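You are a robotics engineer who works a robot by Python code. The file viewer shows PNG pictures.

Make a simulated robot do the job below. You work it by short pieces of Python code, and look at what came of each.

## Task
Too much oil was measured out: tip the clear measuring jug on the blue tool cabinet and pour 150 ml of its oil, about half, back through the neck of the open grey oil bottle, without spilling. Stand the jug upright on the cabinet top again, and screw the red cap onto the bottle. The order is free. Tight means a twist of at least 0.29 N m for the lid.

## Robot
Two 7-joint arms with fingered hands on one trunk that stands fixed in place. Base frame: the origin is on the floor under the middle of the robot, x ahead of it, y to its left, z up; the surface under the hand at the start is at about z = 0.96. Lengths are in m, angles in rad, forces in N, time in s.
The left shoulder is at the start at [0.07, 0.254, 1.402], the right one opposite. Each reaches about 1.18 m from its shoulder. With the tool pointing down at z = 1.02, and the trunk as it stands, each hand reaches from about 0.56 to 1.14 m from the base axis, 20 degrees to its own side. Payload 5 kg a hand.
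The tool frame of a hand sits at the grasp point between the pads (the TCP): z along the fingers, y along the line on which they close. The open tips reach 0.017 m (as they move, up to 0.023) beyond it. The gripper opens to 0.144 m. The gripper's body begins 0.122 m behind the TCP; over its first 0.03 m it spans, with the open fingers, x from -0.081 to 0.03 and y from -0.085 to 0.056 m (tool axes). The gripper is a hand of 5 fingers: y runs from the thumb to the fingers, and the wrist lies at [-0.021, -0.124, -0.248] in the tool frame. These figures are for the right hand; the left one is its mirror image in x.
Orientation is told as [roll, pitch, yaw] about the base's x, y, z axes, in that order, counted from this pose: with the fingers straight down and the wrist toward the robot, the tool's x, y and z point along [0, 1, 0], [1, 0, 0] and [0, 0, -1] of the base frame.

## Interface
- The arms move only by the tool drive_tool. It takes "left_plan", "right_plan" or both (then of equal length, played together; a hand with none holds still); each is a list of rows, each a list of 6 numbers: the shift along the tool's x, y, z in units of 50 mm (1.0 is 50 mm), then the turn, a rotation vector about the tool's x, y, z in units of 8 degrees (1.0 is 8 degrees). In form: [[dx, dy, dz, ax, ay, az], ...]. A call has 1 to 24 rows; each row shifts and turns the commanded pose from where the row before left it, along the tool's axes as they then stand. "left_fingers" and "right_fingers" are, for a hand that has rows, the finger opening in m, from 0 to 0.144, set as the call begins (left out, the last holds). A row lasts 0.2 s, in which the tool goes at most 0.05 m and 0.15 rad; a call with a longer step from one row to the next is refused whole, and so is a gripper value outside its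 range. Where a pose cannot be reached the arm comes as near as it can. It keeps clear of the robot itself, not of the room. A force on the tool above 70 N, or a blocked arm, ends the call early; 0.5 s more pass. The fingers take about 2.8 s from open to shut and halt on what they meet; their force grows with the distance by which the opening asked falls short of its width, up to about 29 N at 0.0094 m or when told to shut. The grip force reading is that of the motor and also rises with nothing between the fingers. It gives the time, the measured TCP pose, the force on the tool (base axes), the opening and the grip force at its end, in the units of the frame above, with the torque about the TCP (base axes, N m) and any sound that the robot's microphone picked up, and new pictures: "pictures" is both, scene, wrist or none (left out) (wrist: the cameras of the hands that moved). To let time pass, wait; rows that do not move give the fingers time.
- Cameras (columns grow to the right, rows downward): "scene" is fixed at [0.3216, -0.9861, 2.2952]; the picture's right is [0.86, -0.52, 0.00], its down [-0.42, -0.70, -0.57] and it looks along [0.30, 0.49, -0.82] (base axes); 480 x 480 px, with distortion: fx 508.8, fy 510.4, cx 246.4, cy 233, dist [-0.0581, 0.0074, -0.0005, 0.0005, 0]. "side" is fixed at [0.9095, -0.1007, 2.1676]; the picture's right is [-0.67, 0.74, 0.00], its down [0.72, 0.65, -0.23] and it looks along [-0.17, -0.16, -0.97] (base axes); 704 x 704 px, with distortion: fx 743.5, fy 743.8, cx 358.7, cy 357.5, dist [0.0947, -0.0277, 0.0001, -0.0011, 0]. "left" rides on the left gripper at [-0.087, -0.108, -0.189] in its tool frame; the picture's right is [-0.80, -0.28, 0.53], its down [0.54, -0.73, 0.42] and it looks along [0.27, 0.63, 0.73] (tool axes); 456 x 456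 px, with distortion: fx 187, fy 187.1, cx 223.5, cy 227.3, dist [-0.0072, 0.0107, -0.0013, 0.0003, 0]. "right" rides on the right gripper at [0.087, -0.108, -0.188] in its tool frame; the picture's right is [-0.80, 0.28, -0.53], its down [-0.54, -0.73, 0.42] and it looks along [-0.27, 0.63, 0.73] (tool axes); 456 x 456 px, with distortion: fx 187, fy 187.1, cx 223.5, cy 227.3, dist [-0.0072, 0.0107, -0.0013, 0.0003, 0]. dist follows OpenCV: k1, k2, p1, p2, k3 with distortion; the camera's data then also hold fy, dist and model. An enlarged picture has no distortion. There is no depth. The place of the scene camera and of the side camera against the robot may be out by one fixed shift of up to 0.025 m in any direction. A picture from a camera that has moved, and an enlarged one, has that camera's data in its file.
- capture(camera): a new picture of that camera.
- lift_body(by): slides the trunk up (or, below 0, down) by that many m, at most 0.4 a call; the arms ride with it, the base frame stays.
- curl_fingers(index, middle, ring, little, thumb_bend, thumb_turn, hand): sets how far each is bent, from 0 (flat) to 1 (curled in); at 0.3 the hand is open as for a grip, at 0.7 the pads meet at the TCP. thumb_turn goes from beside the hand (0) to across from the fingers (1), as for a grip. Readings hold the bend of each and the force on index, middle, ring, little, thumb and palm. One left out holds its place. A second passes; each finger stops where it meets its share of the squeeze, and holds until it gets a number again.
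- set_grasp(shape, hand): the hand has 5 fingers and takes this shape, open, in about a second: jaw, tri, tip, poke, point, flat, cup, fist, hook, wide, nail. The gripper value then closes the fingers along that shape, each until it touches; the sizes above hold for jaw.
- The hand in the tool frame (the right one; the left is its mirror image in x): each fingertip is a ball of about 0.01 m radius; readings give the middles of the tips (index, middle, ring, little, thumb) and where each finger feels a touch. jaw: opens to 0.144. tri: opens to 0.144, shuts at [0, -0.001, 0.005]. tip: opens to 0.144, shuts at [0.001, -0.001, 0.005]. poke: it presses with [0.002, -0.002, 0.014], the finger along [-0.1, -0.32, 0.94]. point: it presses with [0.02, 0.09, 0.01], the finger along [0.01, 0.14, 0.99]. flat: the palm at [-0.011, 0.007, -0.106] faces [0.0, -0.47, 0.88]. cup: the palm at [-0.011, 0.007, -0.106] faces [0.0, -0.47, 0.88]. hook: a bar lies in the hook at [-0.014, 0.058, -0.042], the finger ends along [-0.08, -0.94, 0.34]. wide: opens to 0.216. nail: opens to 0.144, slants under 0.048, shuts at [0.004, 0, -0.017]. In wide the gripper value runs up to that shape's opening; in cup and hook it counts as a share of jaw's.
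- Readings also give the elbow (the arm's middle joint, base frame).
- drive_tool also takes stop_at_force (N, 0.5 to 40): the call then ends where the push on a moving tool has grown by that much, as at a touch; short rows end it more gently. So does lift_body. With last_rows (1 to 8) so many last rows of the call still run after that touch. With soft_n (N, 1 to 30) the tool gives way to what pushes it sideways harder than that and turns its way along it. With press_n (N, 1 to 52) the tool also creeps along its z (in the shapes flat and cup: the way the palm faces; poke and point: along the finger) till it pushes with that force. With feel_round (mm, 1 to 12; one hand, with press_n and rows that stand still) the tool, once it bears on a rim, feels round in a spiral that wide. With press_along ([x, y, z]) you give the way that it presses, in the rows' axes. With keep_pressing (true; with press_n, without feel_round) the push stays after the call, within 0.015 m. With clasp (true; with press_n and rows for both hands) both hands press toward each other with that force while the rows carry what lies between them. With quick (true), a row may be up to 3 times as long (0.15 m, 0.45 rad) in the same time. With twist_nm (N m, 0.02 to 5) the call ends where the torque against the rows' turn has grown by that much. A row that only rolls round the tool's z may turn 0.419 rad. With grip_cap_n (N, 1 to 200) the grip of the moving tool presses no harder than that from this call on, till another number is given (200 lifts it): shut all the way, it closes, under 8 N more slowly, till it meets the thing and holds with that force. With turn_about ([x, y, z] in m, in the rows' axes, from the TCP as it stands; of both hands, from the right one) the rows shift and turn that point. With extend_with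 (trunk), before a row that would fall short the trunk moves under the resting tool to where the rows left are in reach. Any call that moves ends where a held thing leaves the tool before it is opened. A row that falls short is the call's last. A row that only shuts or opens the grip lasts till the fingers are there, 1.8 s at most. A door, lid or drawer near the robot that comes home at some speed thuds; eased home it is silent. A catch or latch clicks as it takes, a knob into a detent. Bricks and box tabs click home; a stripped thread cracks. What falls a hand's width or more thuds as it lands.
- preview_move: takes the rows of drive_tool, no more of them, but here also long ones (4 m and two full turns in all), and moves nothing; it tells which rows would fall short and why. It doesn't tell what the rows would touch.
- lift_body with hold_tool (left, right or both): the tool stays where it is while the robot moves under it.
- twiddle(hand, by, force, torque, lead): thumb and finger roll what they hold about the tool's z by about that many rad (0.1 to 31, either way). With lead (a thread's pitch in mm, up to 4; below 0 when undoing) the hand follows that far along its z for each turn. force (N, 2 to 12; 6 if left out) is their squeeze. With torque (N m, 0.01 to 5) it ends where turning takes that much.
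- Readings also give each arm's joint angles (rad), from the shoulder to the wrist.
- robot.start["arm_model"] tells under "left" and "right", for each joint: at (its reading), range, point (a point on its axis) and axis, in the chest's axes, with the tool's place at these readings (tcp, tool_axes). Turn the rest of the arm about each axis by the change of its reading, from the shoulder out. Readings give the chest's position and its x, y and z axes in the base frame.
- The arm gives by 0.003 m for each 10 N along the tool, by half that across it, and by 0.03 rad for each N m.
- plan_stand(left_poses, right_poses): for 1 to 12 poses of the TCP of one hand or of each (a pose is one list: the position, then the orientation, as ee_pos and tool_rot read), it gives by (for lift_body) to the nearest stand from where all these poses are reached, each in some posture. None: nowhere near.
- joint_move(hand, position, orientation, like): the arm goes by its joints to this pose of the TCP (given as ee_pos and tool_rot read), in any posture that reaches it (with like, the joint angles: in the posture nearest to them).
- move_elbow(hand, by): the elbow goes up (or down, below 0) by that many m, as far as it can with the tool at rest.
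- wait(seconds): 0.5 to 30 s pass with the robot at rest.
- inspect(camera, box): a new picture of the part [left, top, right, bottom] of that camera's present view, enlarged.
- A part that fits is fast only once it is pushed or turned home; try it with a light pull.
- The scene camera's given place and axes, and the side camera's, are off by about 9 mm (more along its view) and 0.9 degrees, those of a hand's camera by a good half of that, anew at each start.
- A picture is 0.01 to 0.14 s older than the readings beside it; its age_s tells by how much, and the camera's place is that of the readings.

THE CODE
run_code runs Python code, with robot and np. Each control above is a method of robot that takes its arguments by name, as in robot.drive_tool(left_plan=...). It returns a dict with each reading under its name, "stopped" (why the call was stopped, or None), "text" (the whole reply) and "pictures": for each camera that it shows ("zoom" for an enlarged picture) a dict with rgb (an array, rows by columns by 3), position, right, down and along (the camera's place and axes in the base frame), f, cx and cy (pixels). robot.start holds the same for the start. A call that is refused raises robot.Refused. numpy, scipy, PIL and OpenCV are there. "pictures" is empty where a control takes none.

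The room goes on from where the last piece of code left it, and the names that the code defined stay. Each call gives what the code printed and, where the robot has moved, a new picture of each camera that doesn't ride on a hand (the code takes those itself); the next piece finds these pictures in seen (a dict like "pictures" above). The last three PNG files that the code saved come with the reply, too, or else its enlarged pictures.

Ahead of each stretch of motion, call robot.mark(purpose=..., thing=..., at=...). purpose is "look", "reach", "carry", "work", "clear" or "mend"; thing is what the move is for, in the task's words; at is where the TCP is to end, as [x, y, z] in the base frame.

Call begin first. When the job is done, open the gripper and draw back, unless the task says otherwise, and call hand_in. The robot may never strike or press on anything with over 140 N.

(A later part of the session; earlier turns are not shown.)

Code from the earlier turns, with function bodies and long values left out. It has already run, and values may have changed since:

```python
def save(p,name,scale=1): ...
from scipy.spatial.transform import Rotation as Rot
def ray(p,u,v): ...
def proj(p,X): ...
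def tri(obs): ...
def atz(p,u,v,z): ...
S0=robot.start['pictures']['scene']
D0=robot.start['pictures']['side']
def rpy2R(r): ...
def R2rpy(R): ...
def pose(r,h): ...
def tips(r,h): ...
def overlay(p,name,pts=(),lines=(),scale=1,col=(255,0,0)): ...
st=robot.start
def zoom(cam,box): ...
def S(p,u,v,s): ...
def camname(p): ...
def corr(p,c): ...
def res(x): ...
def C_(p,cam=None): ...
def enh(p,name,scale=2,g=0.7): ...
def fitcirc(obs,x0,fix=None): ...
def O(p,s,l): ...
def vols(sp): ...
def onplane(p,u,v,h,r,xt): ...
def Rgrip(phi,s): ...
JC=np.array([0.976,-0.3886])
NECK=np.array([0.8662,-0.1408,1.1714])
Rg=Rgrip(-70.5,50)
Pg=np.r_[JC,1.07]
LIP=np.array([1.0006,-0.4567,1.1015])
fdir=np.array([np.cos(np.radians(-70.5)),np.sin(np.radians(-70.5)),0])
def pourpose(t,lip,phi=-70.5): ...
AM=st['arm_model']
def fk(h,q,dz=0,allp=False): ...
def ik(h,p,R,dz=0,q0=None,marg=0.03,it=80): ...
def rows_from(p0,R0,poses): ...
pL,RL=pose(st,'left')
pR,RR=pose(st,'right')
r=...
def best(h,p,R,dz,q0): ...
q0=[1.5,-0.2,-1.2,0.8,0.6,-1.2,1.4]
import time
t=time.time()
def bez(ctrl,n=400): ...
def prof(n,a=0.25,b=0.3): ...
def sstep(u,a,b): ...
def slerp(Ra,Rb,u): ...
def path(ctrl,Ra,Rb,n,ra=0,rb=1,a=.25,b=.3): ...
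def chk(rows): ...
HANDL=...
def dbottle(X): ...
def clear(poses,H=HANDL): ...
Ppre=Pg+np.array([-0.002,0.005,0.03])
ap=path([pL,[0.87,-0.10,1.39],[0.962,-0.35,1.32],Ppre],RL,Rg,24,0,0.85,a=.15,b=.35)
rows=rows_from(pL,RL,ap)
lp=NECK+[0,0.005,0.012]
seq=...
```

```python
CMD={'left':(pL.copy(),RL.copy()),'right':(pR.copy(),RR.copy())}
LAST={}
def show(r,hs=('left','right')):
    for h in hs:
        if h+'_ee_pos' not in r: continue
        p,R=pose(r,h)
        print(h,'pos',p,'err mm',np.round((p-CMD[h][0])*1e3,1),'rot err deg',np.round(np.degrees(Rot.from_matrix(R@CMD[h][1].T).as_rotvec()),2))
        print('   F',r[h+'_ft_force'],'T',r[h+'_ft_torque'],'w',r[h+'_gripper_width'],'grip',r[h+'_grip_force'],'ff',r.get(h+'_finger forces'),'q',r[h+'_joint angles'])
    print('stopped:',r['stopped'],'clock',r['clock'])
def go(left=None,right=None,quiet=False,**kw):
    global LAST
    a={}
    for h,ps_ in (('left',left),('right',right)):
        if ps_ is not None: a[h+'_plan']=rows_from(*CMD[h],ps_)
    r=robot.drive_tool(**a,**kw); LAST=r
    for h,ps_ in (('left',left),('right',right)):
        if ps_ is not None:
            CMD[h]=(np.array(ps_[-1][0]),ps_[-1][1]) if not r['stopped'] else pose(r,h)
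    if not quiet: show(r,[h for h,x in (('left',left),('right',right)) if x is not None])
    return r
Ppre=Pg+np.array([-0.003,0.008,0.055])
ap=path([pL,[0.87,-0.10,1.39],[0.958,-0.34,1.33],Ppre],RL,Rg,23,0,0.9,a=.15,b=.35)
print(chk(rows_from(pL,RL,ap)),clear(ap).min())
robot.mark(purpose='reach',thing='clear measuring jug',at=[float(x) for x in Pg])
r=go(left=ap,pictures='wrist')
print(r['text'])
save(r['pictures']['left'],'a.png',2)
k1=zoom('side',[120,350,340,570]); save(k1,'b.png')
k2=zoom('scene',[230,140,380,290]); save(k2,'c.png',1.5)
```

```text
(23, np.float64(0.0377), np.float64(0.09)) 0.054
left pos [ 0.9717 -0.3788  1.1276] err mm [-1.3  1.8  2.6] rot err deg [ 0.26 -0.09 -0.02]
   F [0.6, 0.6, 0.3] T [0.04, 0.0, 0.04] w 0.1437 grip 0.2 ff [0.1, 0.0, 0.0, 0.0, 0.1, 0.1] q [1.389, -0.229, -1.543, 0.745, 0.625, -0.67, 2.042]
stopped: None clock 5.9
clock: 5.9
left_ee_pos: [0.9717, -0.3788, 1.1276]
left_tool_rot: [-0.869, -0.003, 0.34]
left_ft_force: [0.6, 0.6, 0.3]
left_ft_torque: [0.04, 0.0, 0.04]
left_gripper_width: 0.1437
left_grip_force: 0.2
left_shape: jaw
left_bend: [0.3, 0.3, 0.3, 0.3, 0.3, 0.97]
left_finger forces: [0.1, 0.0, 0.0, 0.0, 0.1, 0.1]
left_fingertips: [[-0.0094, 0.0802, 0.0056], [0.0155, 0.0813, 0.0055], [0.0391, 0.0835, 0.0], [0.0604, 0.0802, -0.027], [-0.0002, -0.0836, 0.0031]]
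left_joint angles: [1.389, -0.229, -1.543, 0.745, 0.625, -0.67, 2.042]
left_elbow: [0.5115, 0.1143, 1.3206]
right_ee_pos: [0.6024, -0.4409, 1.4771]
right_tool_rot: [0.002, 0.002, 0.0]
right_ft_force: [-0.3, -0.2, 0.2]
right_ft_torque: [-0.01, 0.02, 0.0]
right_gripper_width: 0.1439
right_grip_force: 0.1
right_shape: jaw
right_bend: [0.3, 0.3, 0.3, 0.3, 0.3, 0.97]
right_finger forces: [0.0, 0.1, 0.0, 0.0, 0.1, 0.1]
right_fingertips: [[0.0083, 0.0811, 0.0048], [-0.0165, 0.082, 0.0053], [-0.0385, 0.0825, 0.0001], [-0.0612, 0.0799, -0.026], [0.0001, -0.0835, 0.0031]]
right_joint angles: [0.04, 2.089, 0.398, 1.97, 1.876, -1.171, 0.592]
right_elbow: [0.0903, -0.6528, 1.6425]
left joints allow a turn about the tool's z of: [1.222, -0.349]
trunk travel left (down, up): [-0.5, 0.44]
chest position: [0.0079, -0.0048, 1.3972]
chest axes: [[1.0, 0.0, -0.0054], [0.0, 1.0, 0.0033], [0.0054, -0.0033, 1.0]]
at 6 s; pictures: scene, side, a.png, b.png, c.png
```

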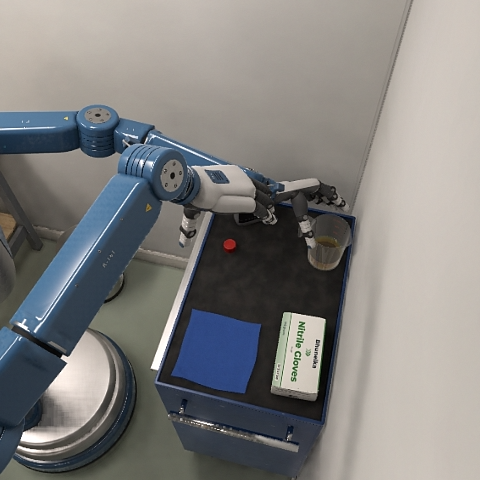

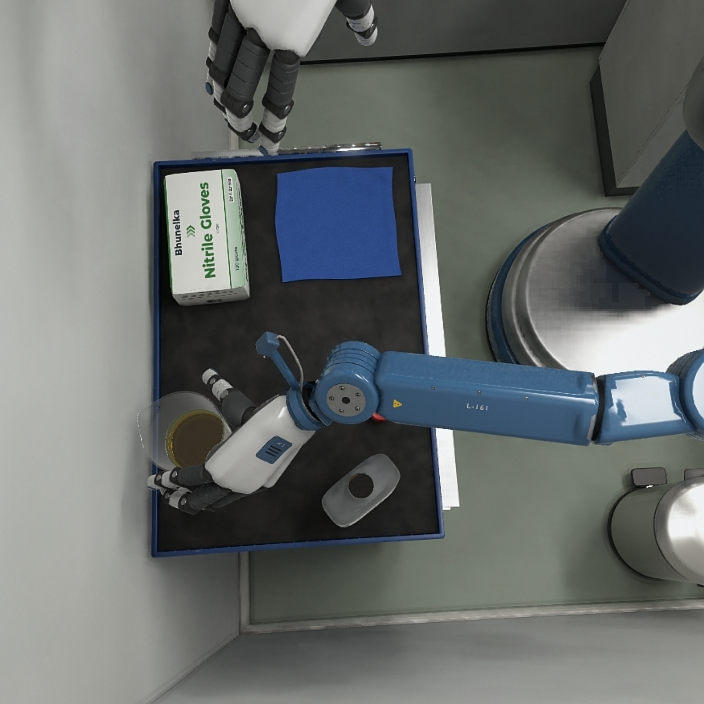

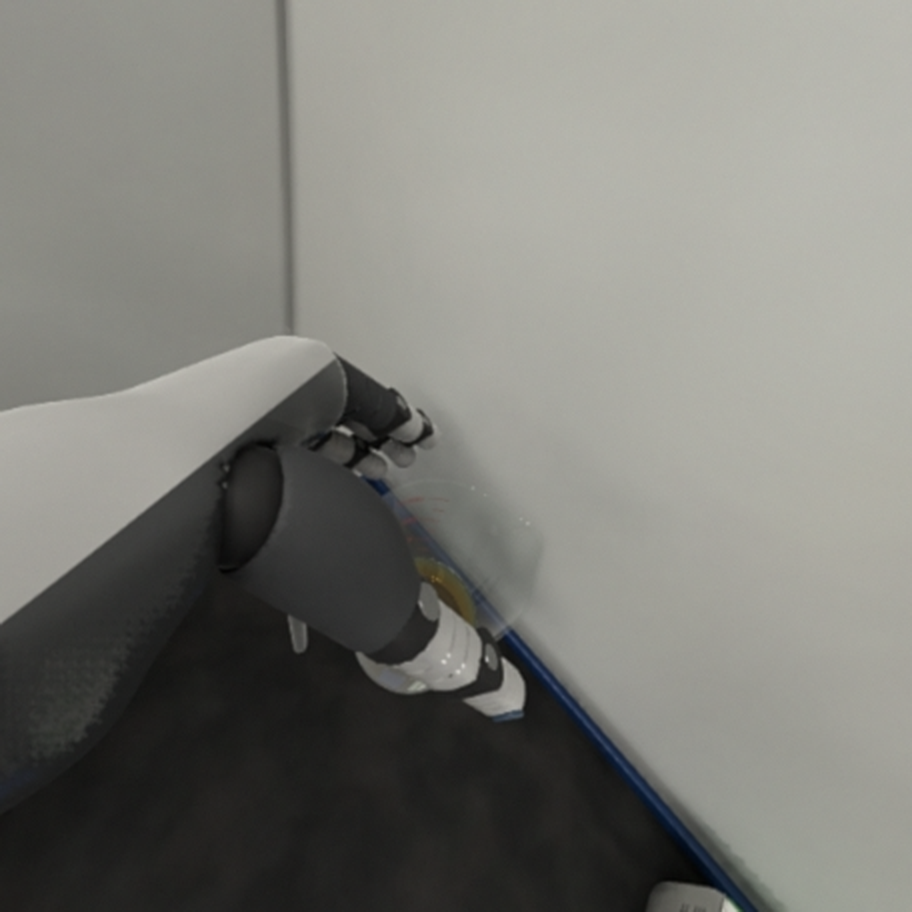

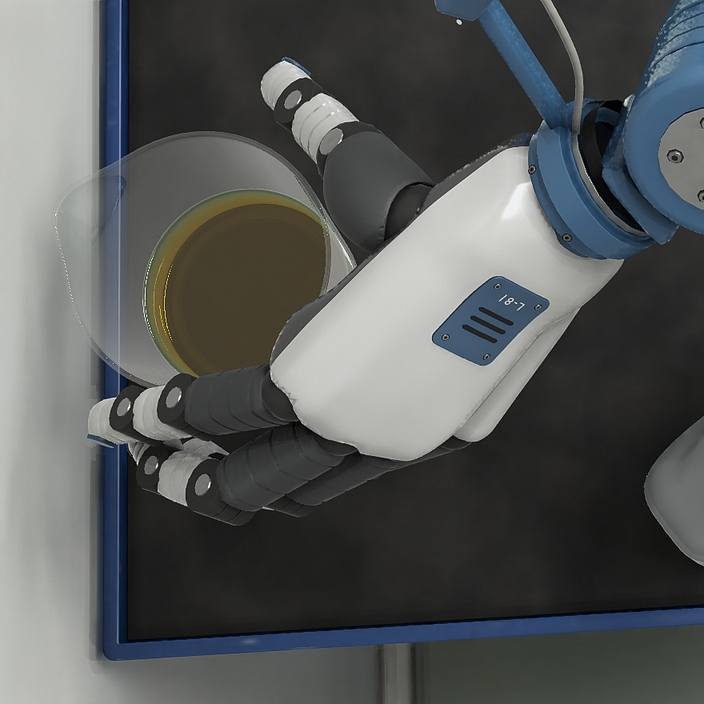

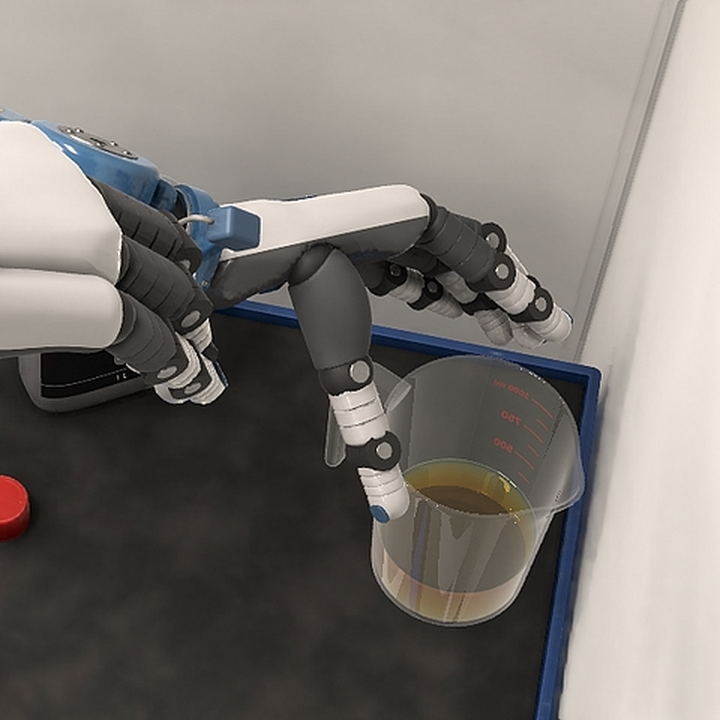

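```python
def circ(c,r,z,n=60):
    a=np.linspace(0,2*np.pi,n); return np.c_[c[0]+r*np.cos(a),c[1]+r*np.sin(a),np.full(n,z)]
jl=[circ(JC,.0595,1.1043),circ(JC,.0507,0.9612)]
overlay(C_(k1),'a.png',list(tips(r,'left'))+[LIP],jl)
overlay(C_(k2),'b.png',list(tips(r,'left'))+[LIP],jl,scale=1.5)
k3=zoom('left',[150,200,310,360]); k3e=enh(k3,'c.png'); overlay(C_(k3e,'left'),'c.png',list(tips(r,'left'))+[LIP],jl,scale=2)
```

```text
at 6 s; pictures: a.png, b.png, c.png
```

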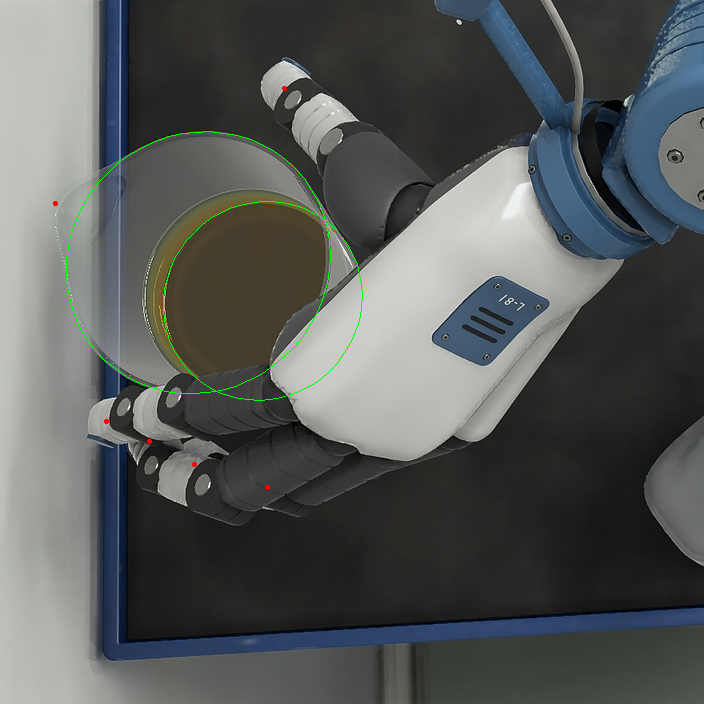

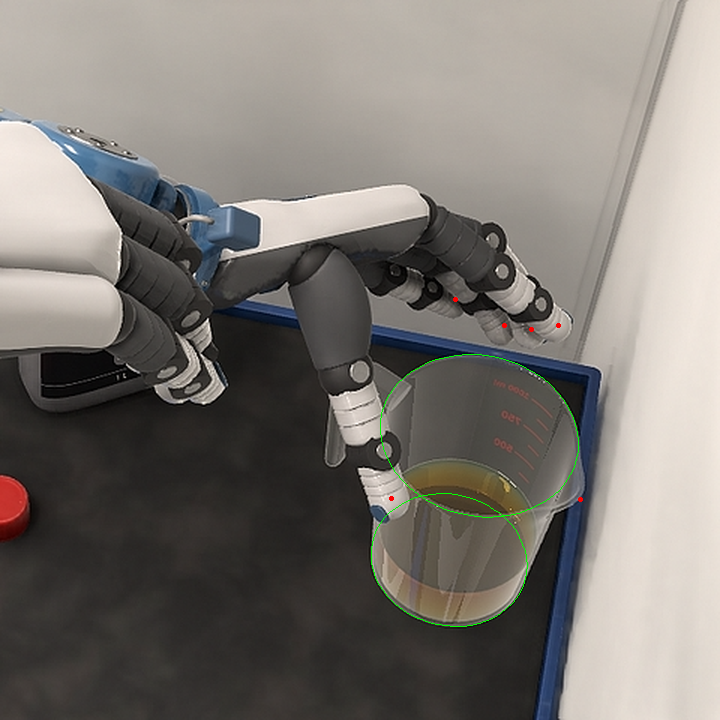

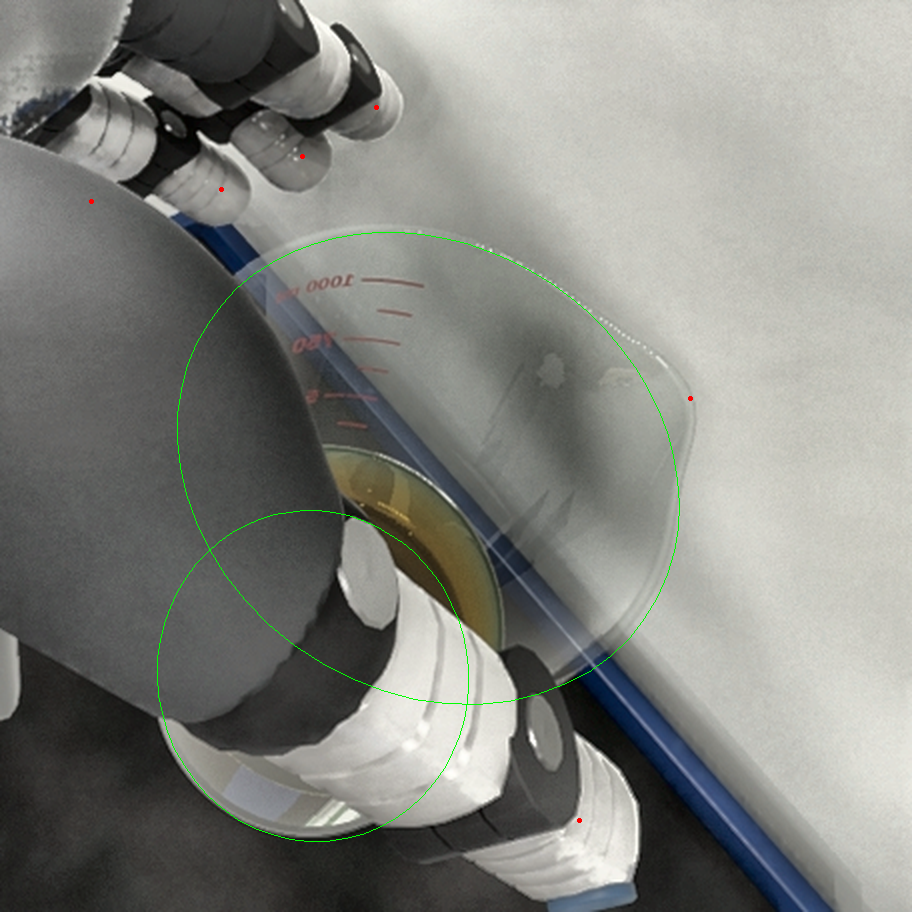

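```python
SL=56
Rg=Rgrip(-70.5,SL); Pg=np.r_[JC,1.072]-0.005*fdir
err=pose(r,'left')[0]-CMD['left'][0]
p0,R0_=CMD['left']
dn=path([p0,Pg-err],p0 is None or R0_,Rg,7,a=.3,b=.5)
print(clear(dn), robot.preview_move(left_plan=rows_from(p0,R0_,dn))['text'])
r=go(left=dn)
k2=zoom('scene',[250,160,370,280]); save(k2,'a.png',1.5)
k1=zoom('side',[120,350,420,560]); save(k1,'b.png',1.3)
```

```text
[0.052 0.048 0.044 0.04  0.033 0.028 0.027] every row is in reach
left fingertips at the last pose, as now bent (base frame): [[1.054, -0.366, 1.077], [1.051, -0.353, 1.055], [1.046, -0.336, 1.04], [1.031, -0.305, 1.037], [0.897, -0.415, 1.07]]
left pos [ 0.9742 -0.3849  1.0718] err mm [-1.4  0.8  2.4] rot err deg [ 0.28 -0.21  0.04]
   F [0.6, 0.0, -1.0] T [0.01, 0.01, 0.01] w 0.1437 grip 0.0 ff [0.3, 0.0, 0.0, 0.0, 0.0, 0.1] q [1.278, -0.25, -1.518, 0.668, 0.417, -0.522, 2.19]
stopped: None clock 7.7
at 8 s; pictures: scene, side, a.png, b.png
```

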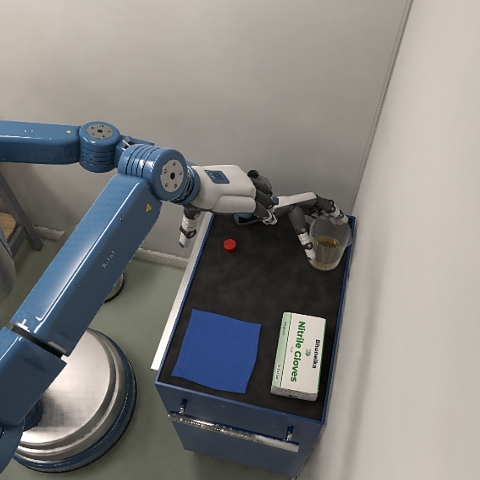

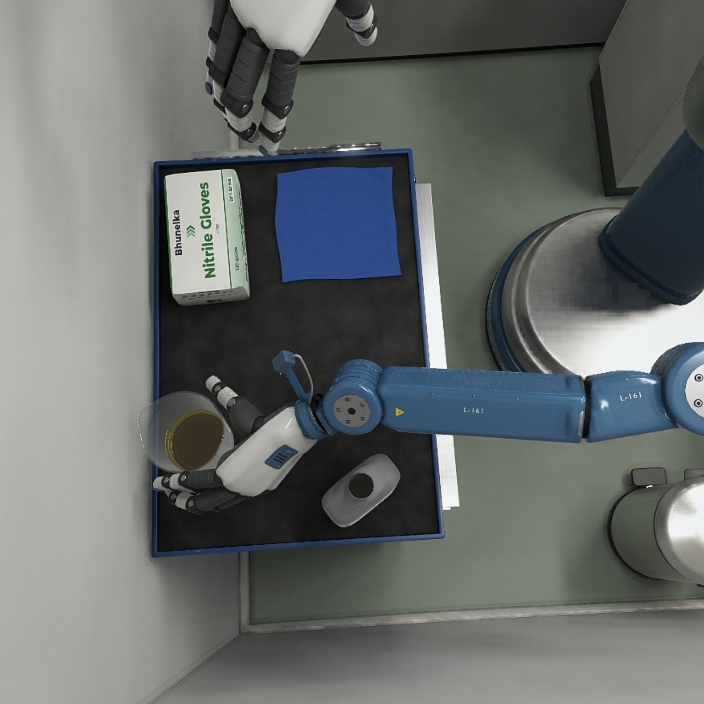

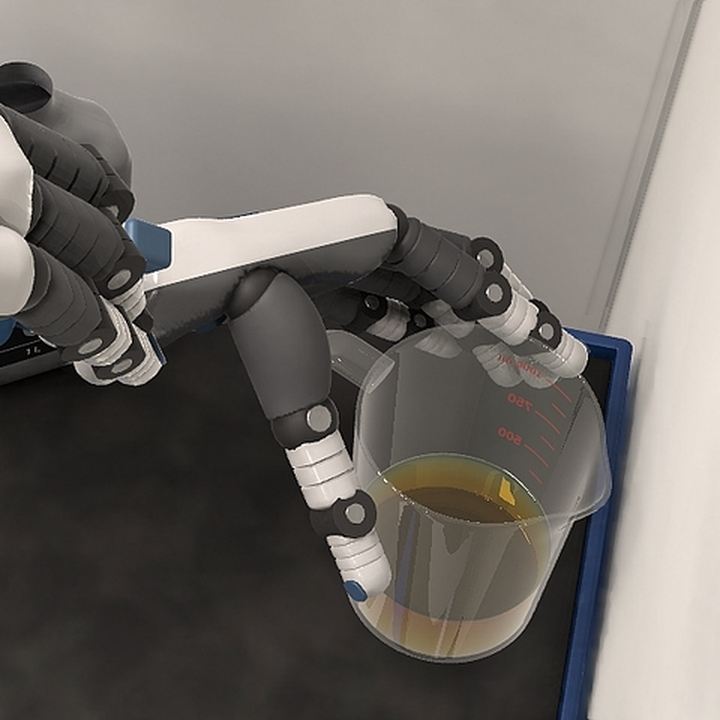

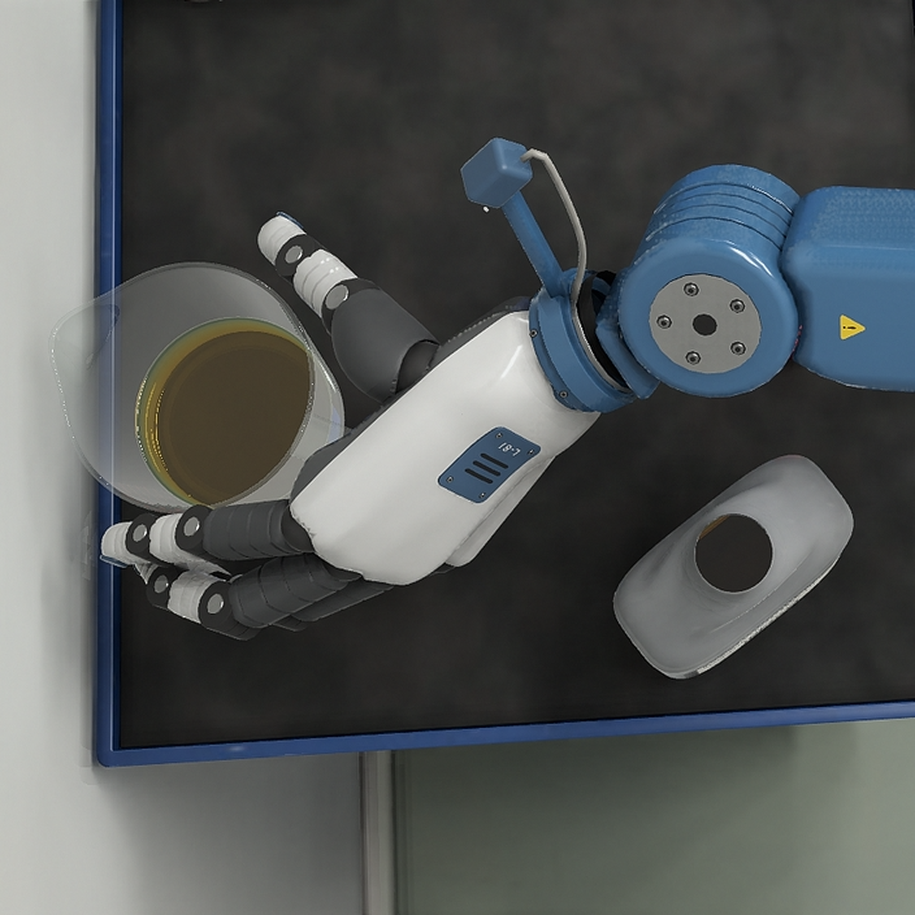

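```python
w0=robot.wait(seconds=2); print(w0['left_ft_force'],w0['left_ft_torque']); print(w0['text'][:400])
r=go(left=[CMD['left']]*4,left_fingers=0.0,pictures='wrist'); print(r['text'])
k2=zoom('scene',[250,160,370,280]); overlay(C_(k2),'a.png',[LIP],jl,scale=1.5)
k1=zoom('side',[120,350,300,530]); overlay(C_(k1),'b.png',[LIP],jl,scale=1.3)
```

```text
[0.9, 0.3, 0.2] [-0.01, 0.02, -0.01]
clock: 9.7
left_ee_pos: [0.9741, -0.3851, 1.0719]
left_tool_rot: [-0.974, -0.003, 0.341]
left_ft_force: [0.9, 0.3, 0.2]
left_mean force: [0.25, 0.19, 0.21]
left_ft_torque: [-0.01, 0.02, -0.01]
left_gripper_width: 0.1437
left_grip_force: 0.0
left_shape: jaw
left_bend: [0.3, 0.3, 0.3, 0.3, 0.3, 0.97]
left_finger forces: [0.3, 0.1, 0.0, 0.0, 0.0, 0.1]
left_fingertips: [[-0.0078, 0.0821, 0.0051], [0.0
left pos [ 0.9744 -0.3849  1.072 ] err mm [-1.2  0.8  2.6] rot err deg [ 0.17 -0.06  0.04]
   F [1.4, 1.3, 0.7] T [-0.01, 0.06, -0.07] w 0.1186 grip 29.1 ff [19.0, 8.8, 0.0, 0.0, 26.9, 0.0] q [1.276, -0.25, -1.517, 0.668, 0.419, -0.52, 2.192]
stopped: None clock 12.9
clock: 12.9
left_ee_pos: [0.9744, -0.3849, 1.072]
left_tool_rot: [-0.975, -0.002, 0.341]
left_ft_force: [1.4, 1.3, 0.7]
left_mean force: [0.2, 0.26, 0.09]
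left_ft_torque: [-0.01, 0.06, -0.07]
left_gripper_width: 0.1186
left_grip_force: 29.1
left_shape: jaw
left_bend: [0.33, 0.41, 0.39, 0.4, 0.39, 0.99]
left_finger forces: [19.0, 8.8, 0.0, 0.0, 26.9, 0.0]
left_fingertips: [[-0.0076, 0.0728, 0.0076], [0.0163, 0.0624, 0.0063], [0.0383, 0.0664, 0.0001], [0.0599, 0.0656, -0.0203], [-0.0011, -0.0652, 0.0046]]
left_touch: [[-0.013, 0.0537, -0.0305], [0.0136, 0.0544, 0.0068], -, -, [-0.0012, -0.058, 0.0058]]
left_joint angles: [1.276, -0.25, -1.517, 0.668, 0.419, -0.52, 2.192]
left_elbow: [0.493, 0.1031, 1.2725]
right_ee_pos: [0.6025, -0.441, 1.477]
right_tool_rot: [0.002, 0.002, 0.0]
right_ft_force: [0.5, 0.8, 0.0]
right_mean force: [-0.15, -0.06, -0.03]
right_ft_torque: [-0.02, -0.01, 0.0]
right_gripper_width: 0.1439
right_grip_force: 0.1
right_shape: jaw
right_bend: [0.3, 0.3, 0.3, 0.3, 0.3, 0.97]
right_finger forces: [0.0, 0.1, 0.0, 0.0, 0.0, 0.1]
right_fingertips: [[0.0083, 0.0811, 0.0048], [-0.0165, 0.082, 0.0053], [-0.0385, 0.0825, 0.0001], [-0.0612, 0.0799, -0.026], [0.0001, -0.0835, 0.0031]]
right_joint angles: [0.04, 2.089, 0.398, 1.97, 1.874, -1.171, 0.592]
right_elbow: [0.0903, -0.6528, 1.6425]
left joints allow a turn about the tool's z of: [0.524, -0.349]
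trunk travel left (down, up): [-0.496, 0.444]
chest position: [0.008, -0.0048, 1.3972]
chest axes: [[1.0, 0.0001, -0.0054], [-0.0001, 1.0, 0.0033], [0.0054, -0.0033, 1.0]]
at 13 s; pictures: scene, side, a.png, b.png
```

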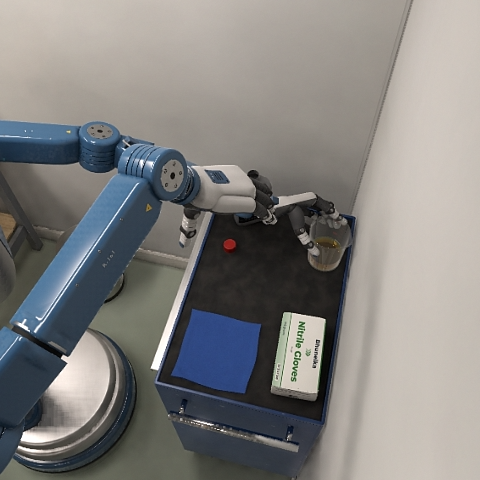

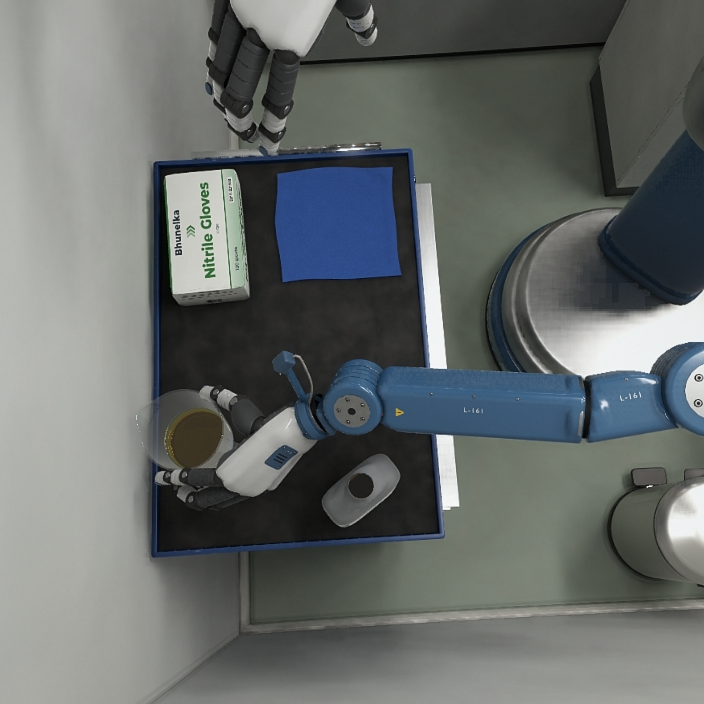

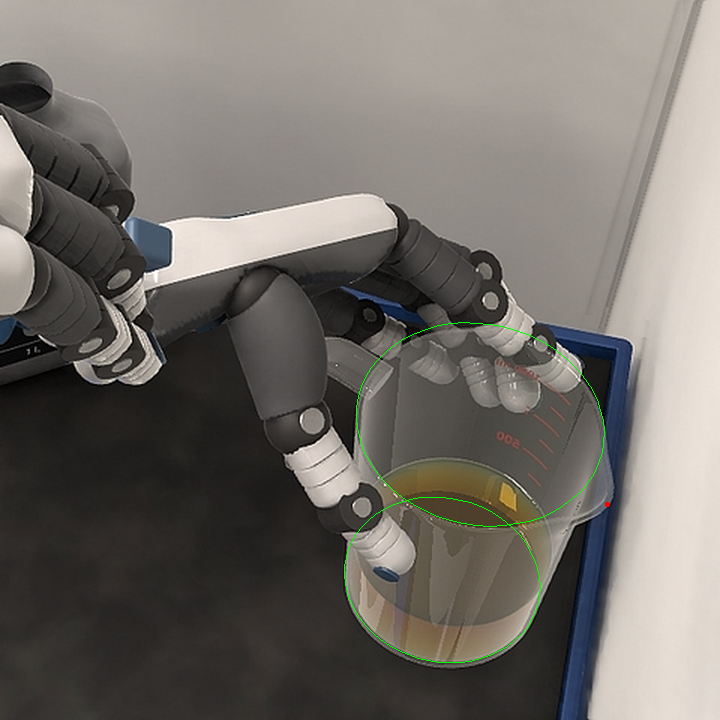

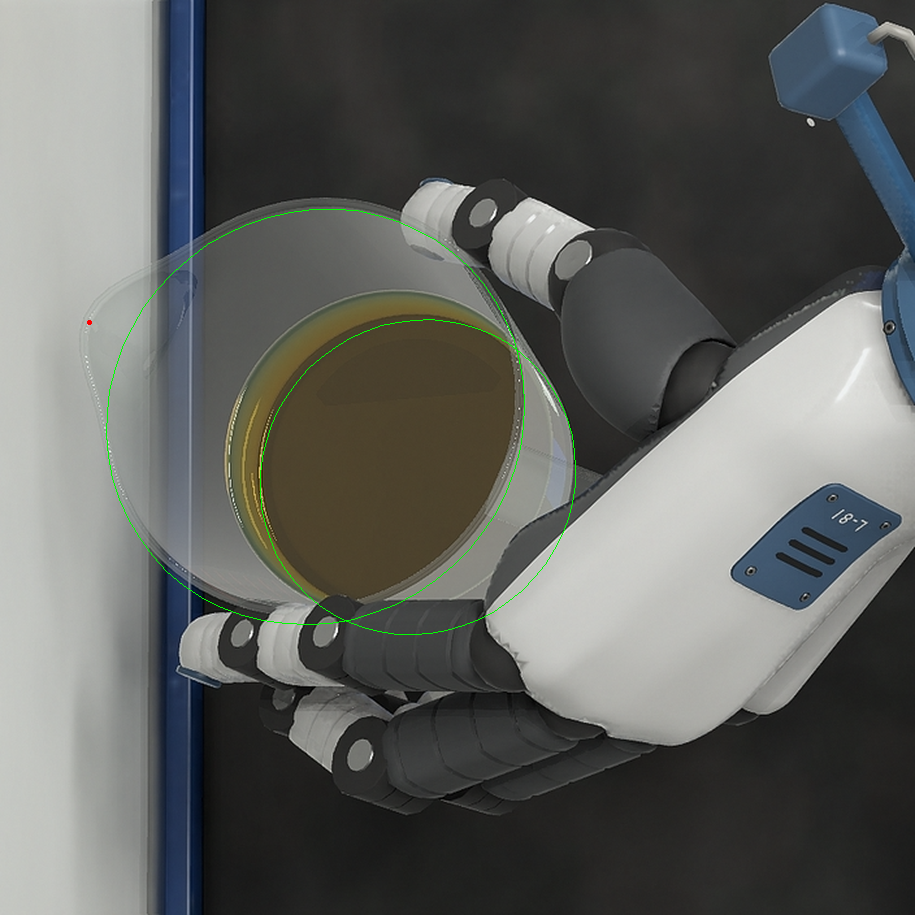

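```python
Gc=zoom('left',[140,170,310,340]); Gr=r
Pset,Rset=CMD['left']
robot.mark(purpose='carry',thing='clear measuring jug',at=[0.872,-0.07,1.225])
up=path([Pset,Pset+[0,0,0.06],Pset+[-0.008,0.014,0.13]],Rset,Rset,9,a=.4,b=.4)
r=go(left=up)
w1=robot.wait(seconds=4); print(w1['left_mean force'],w1['left_ft_torque'],w1['left_touch'],w1['left_finger forces'])
G1=zoom('left',[140,170,310,340])
enh(Gc,'a.png',2); enh(G1,'b.png',2)
k2=zoom('scene',[250,130,390,270]); save(k2,'c.png',1.5)
```

```text
left pos [ 0.9667 -0.3709  1.2037] err mm [-0.9  0.8  4.3] rot err deg [ 0.22 -0.22 -0.02]
   F [0.3, -0.1, -3.9] T [0.05, 0.01, 0.0] w 0.118 grip 29.4 ff [22.0, 7.0, 0.0, 0.0, 28.3, 0.1] q [1.426, -0.14, -1.484, 0.916, 0.564, -0.705, 2.142]
stopped: None clock 16.0
[0.03, 0.1, -4.3] [0.03, 0.02, -0.01] [[-0.0117, 0.0513, -0.0281], [0.0144, 0.0528, 0.0071], None, None, [0.0001, -0.0601, 0.0061]] [21.1, 7.4, 0.0, 0.0, 27.8, 0.0]
at 20 s; pictures: scene, side, a.png, b.png, c.png
```

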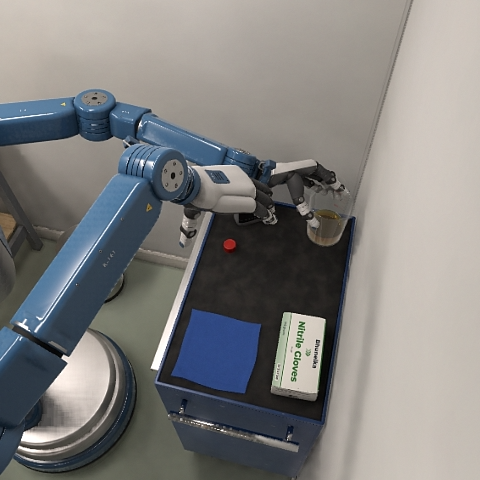

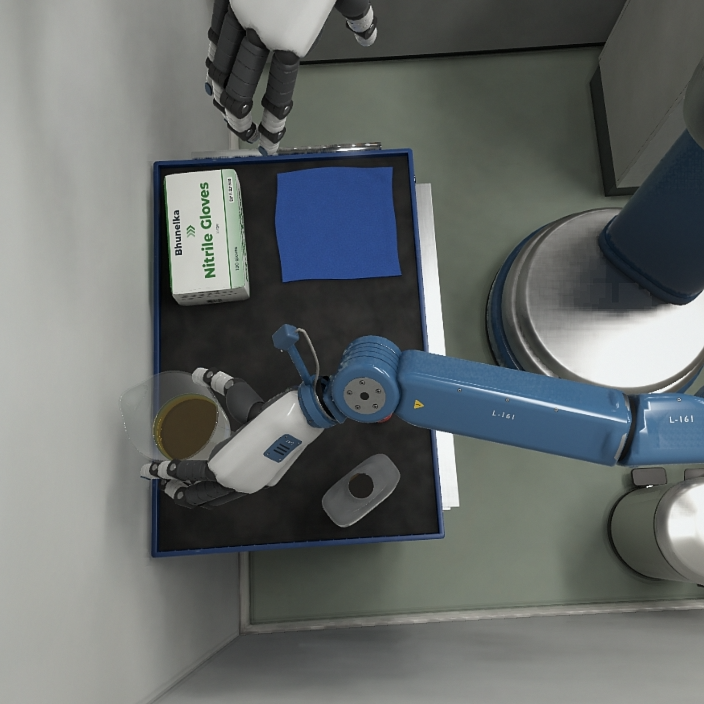

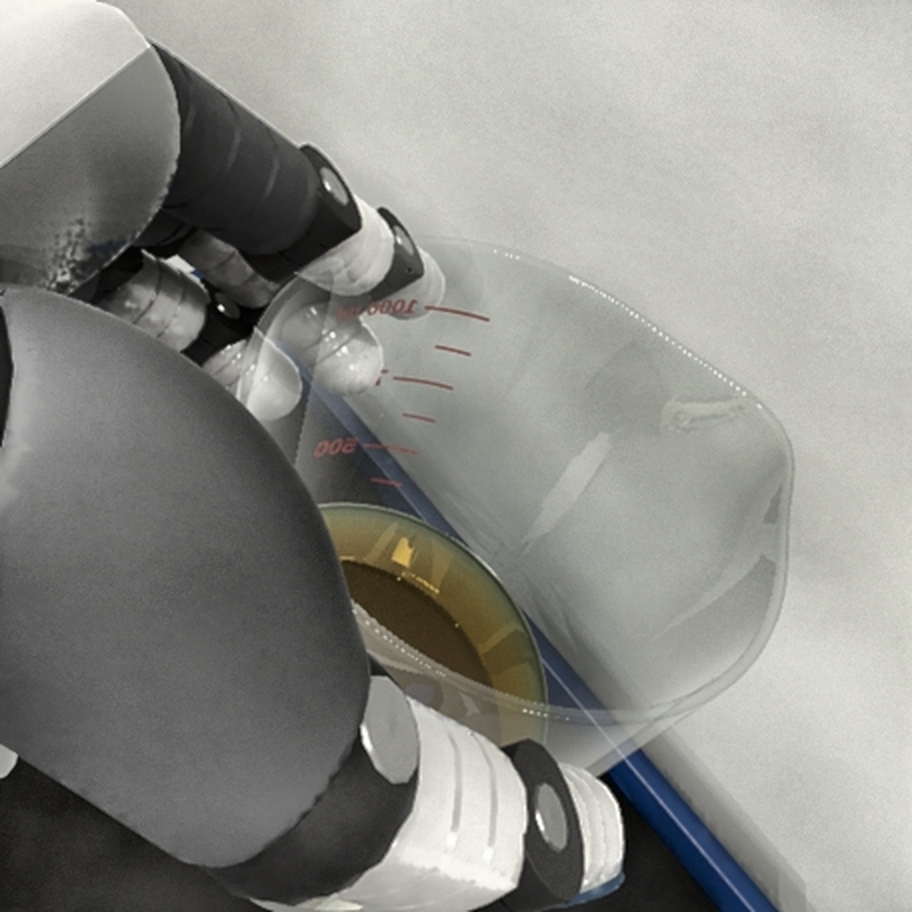

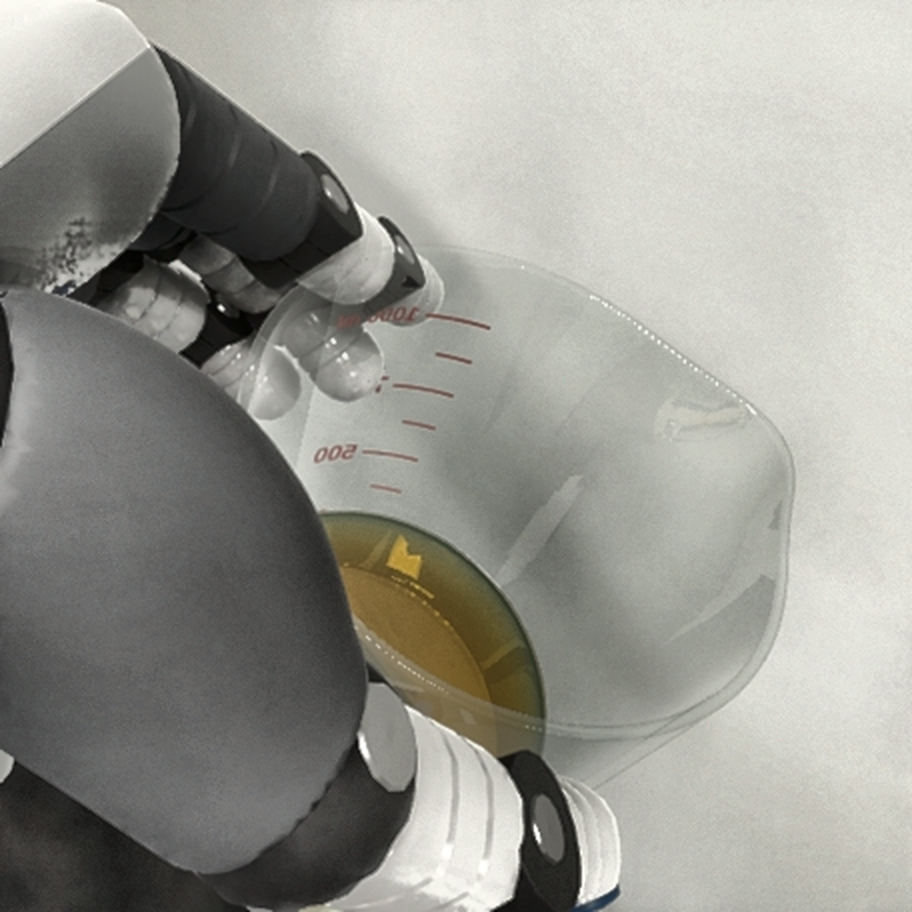

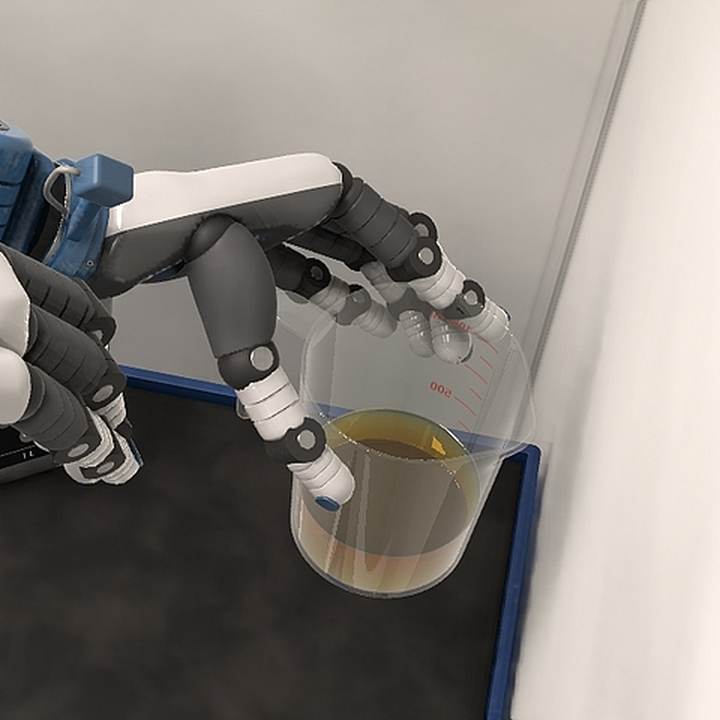

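```python
# jug frame: origin on axis at z=0.96, x toward the spout
RJ0=np.c_[fdir,np.cross([0,0,1],fdir),[0,0,1]]; PJ0=np.r_[JC,0.96]
def jcirc(r,z,n=60): return circ((0,0),r,z,n)
LIPJ=np.array([0.0725,0,0.1415])
JM=[jcirc(.0595,0.1443),jcirc(.0507,0.0012)]
pg,Rg_=pose(Gr,'left'); JT=(Rg_.T@(PJ0-pg)+np.array([0,-0.005,0.001]),Rg_.T@RJ0)
def jugpose(r,JT_=None):
    t,Q=JT_ or JT; p,R=pose(r,'left'); return p+R@t,R@Q
def jover(z,cam,r,name,scale,extra=(),e=True):
    pj,Rj=jugpose(r); q=enh(z,name) if e else z
    return overlay(C_(q,cam),name,[pj+Rj@LIPJ],[pj+m@Rj.T for m in JM]+list(extra),scale=scale)
def zoomat(cam,X,half,ref=None):
    ref=ref or {'scene':S0,'side':D0}.get(cam) or robot.capture(camera=cam)['pictures'][cam]
    u,v=proj(C_(ref,cam),X)[0]; W=ref['rgb'].shape[0]
    u=np.clip(u,half,W-half);v=np.clip(v,half,W-half)
    z=zoom(cam,[u-half,v-half,u+half,v+half]); z['cam']=cam; return z
pj,Rj=jugpose(w1); cj=pj+Rj@[0.005,0,0.08]
m1=zoomat('side',cj,68); m2=zoomat('scene',cj,42); m3=zoomat('right',cj,40)
jover(m1,'side',w1,'a.png',1.3); jover(m2,'scene',w1,'b.png',2); jover(m3,'right',w1,'c.png',2)
```

```text
at 20 s; pictures: a.png, b.png, c.png
```

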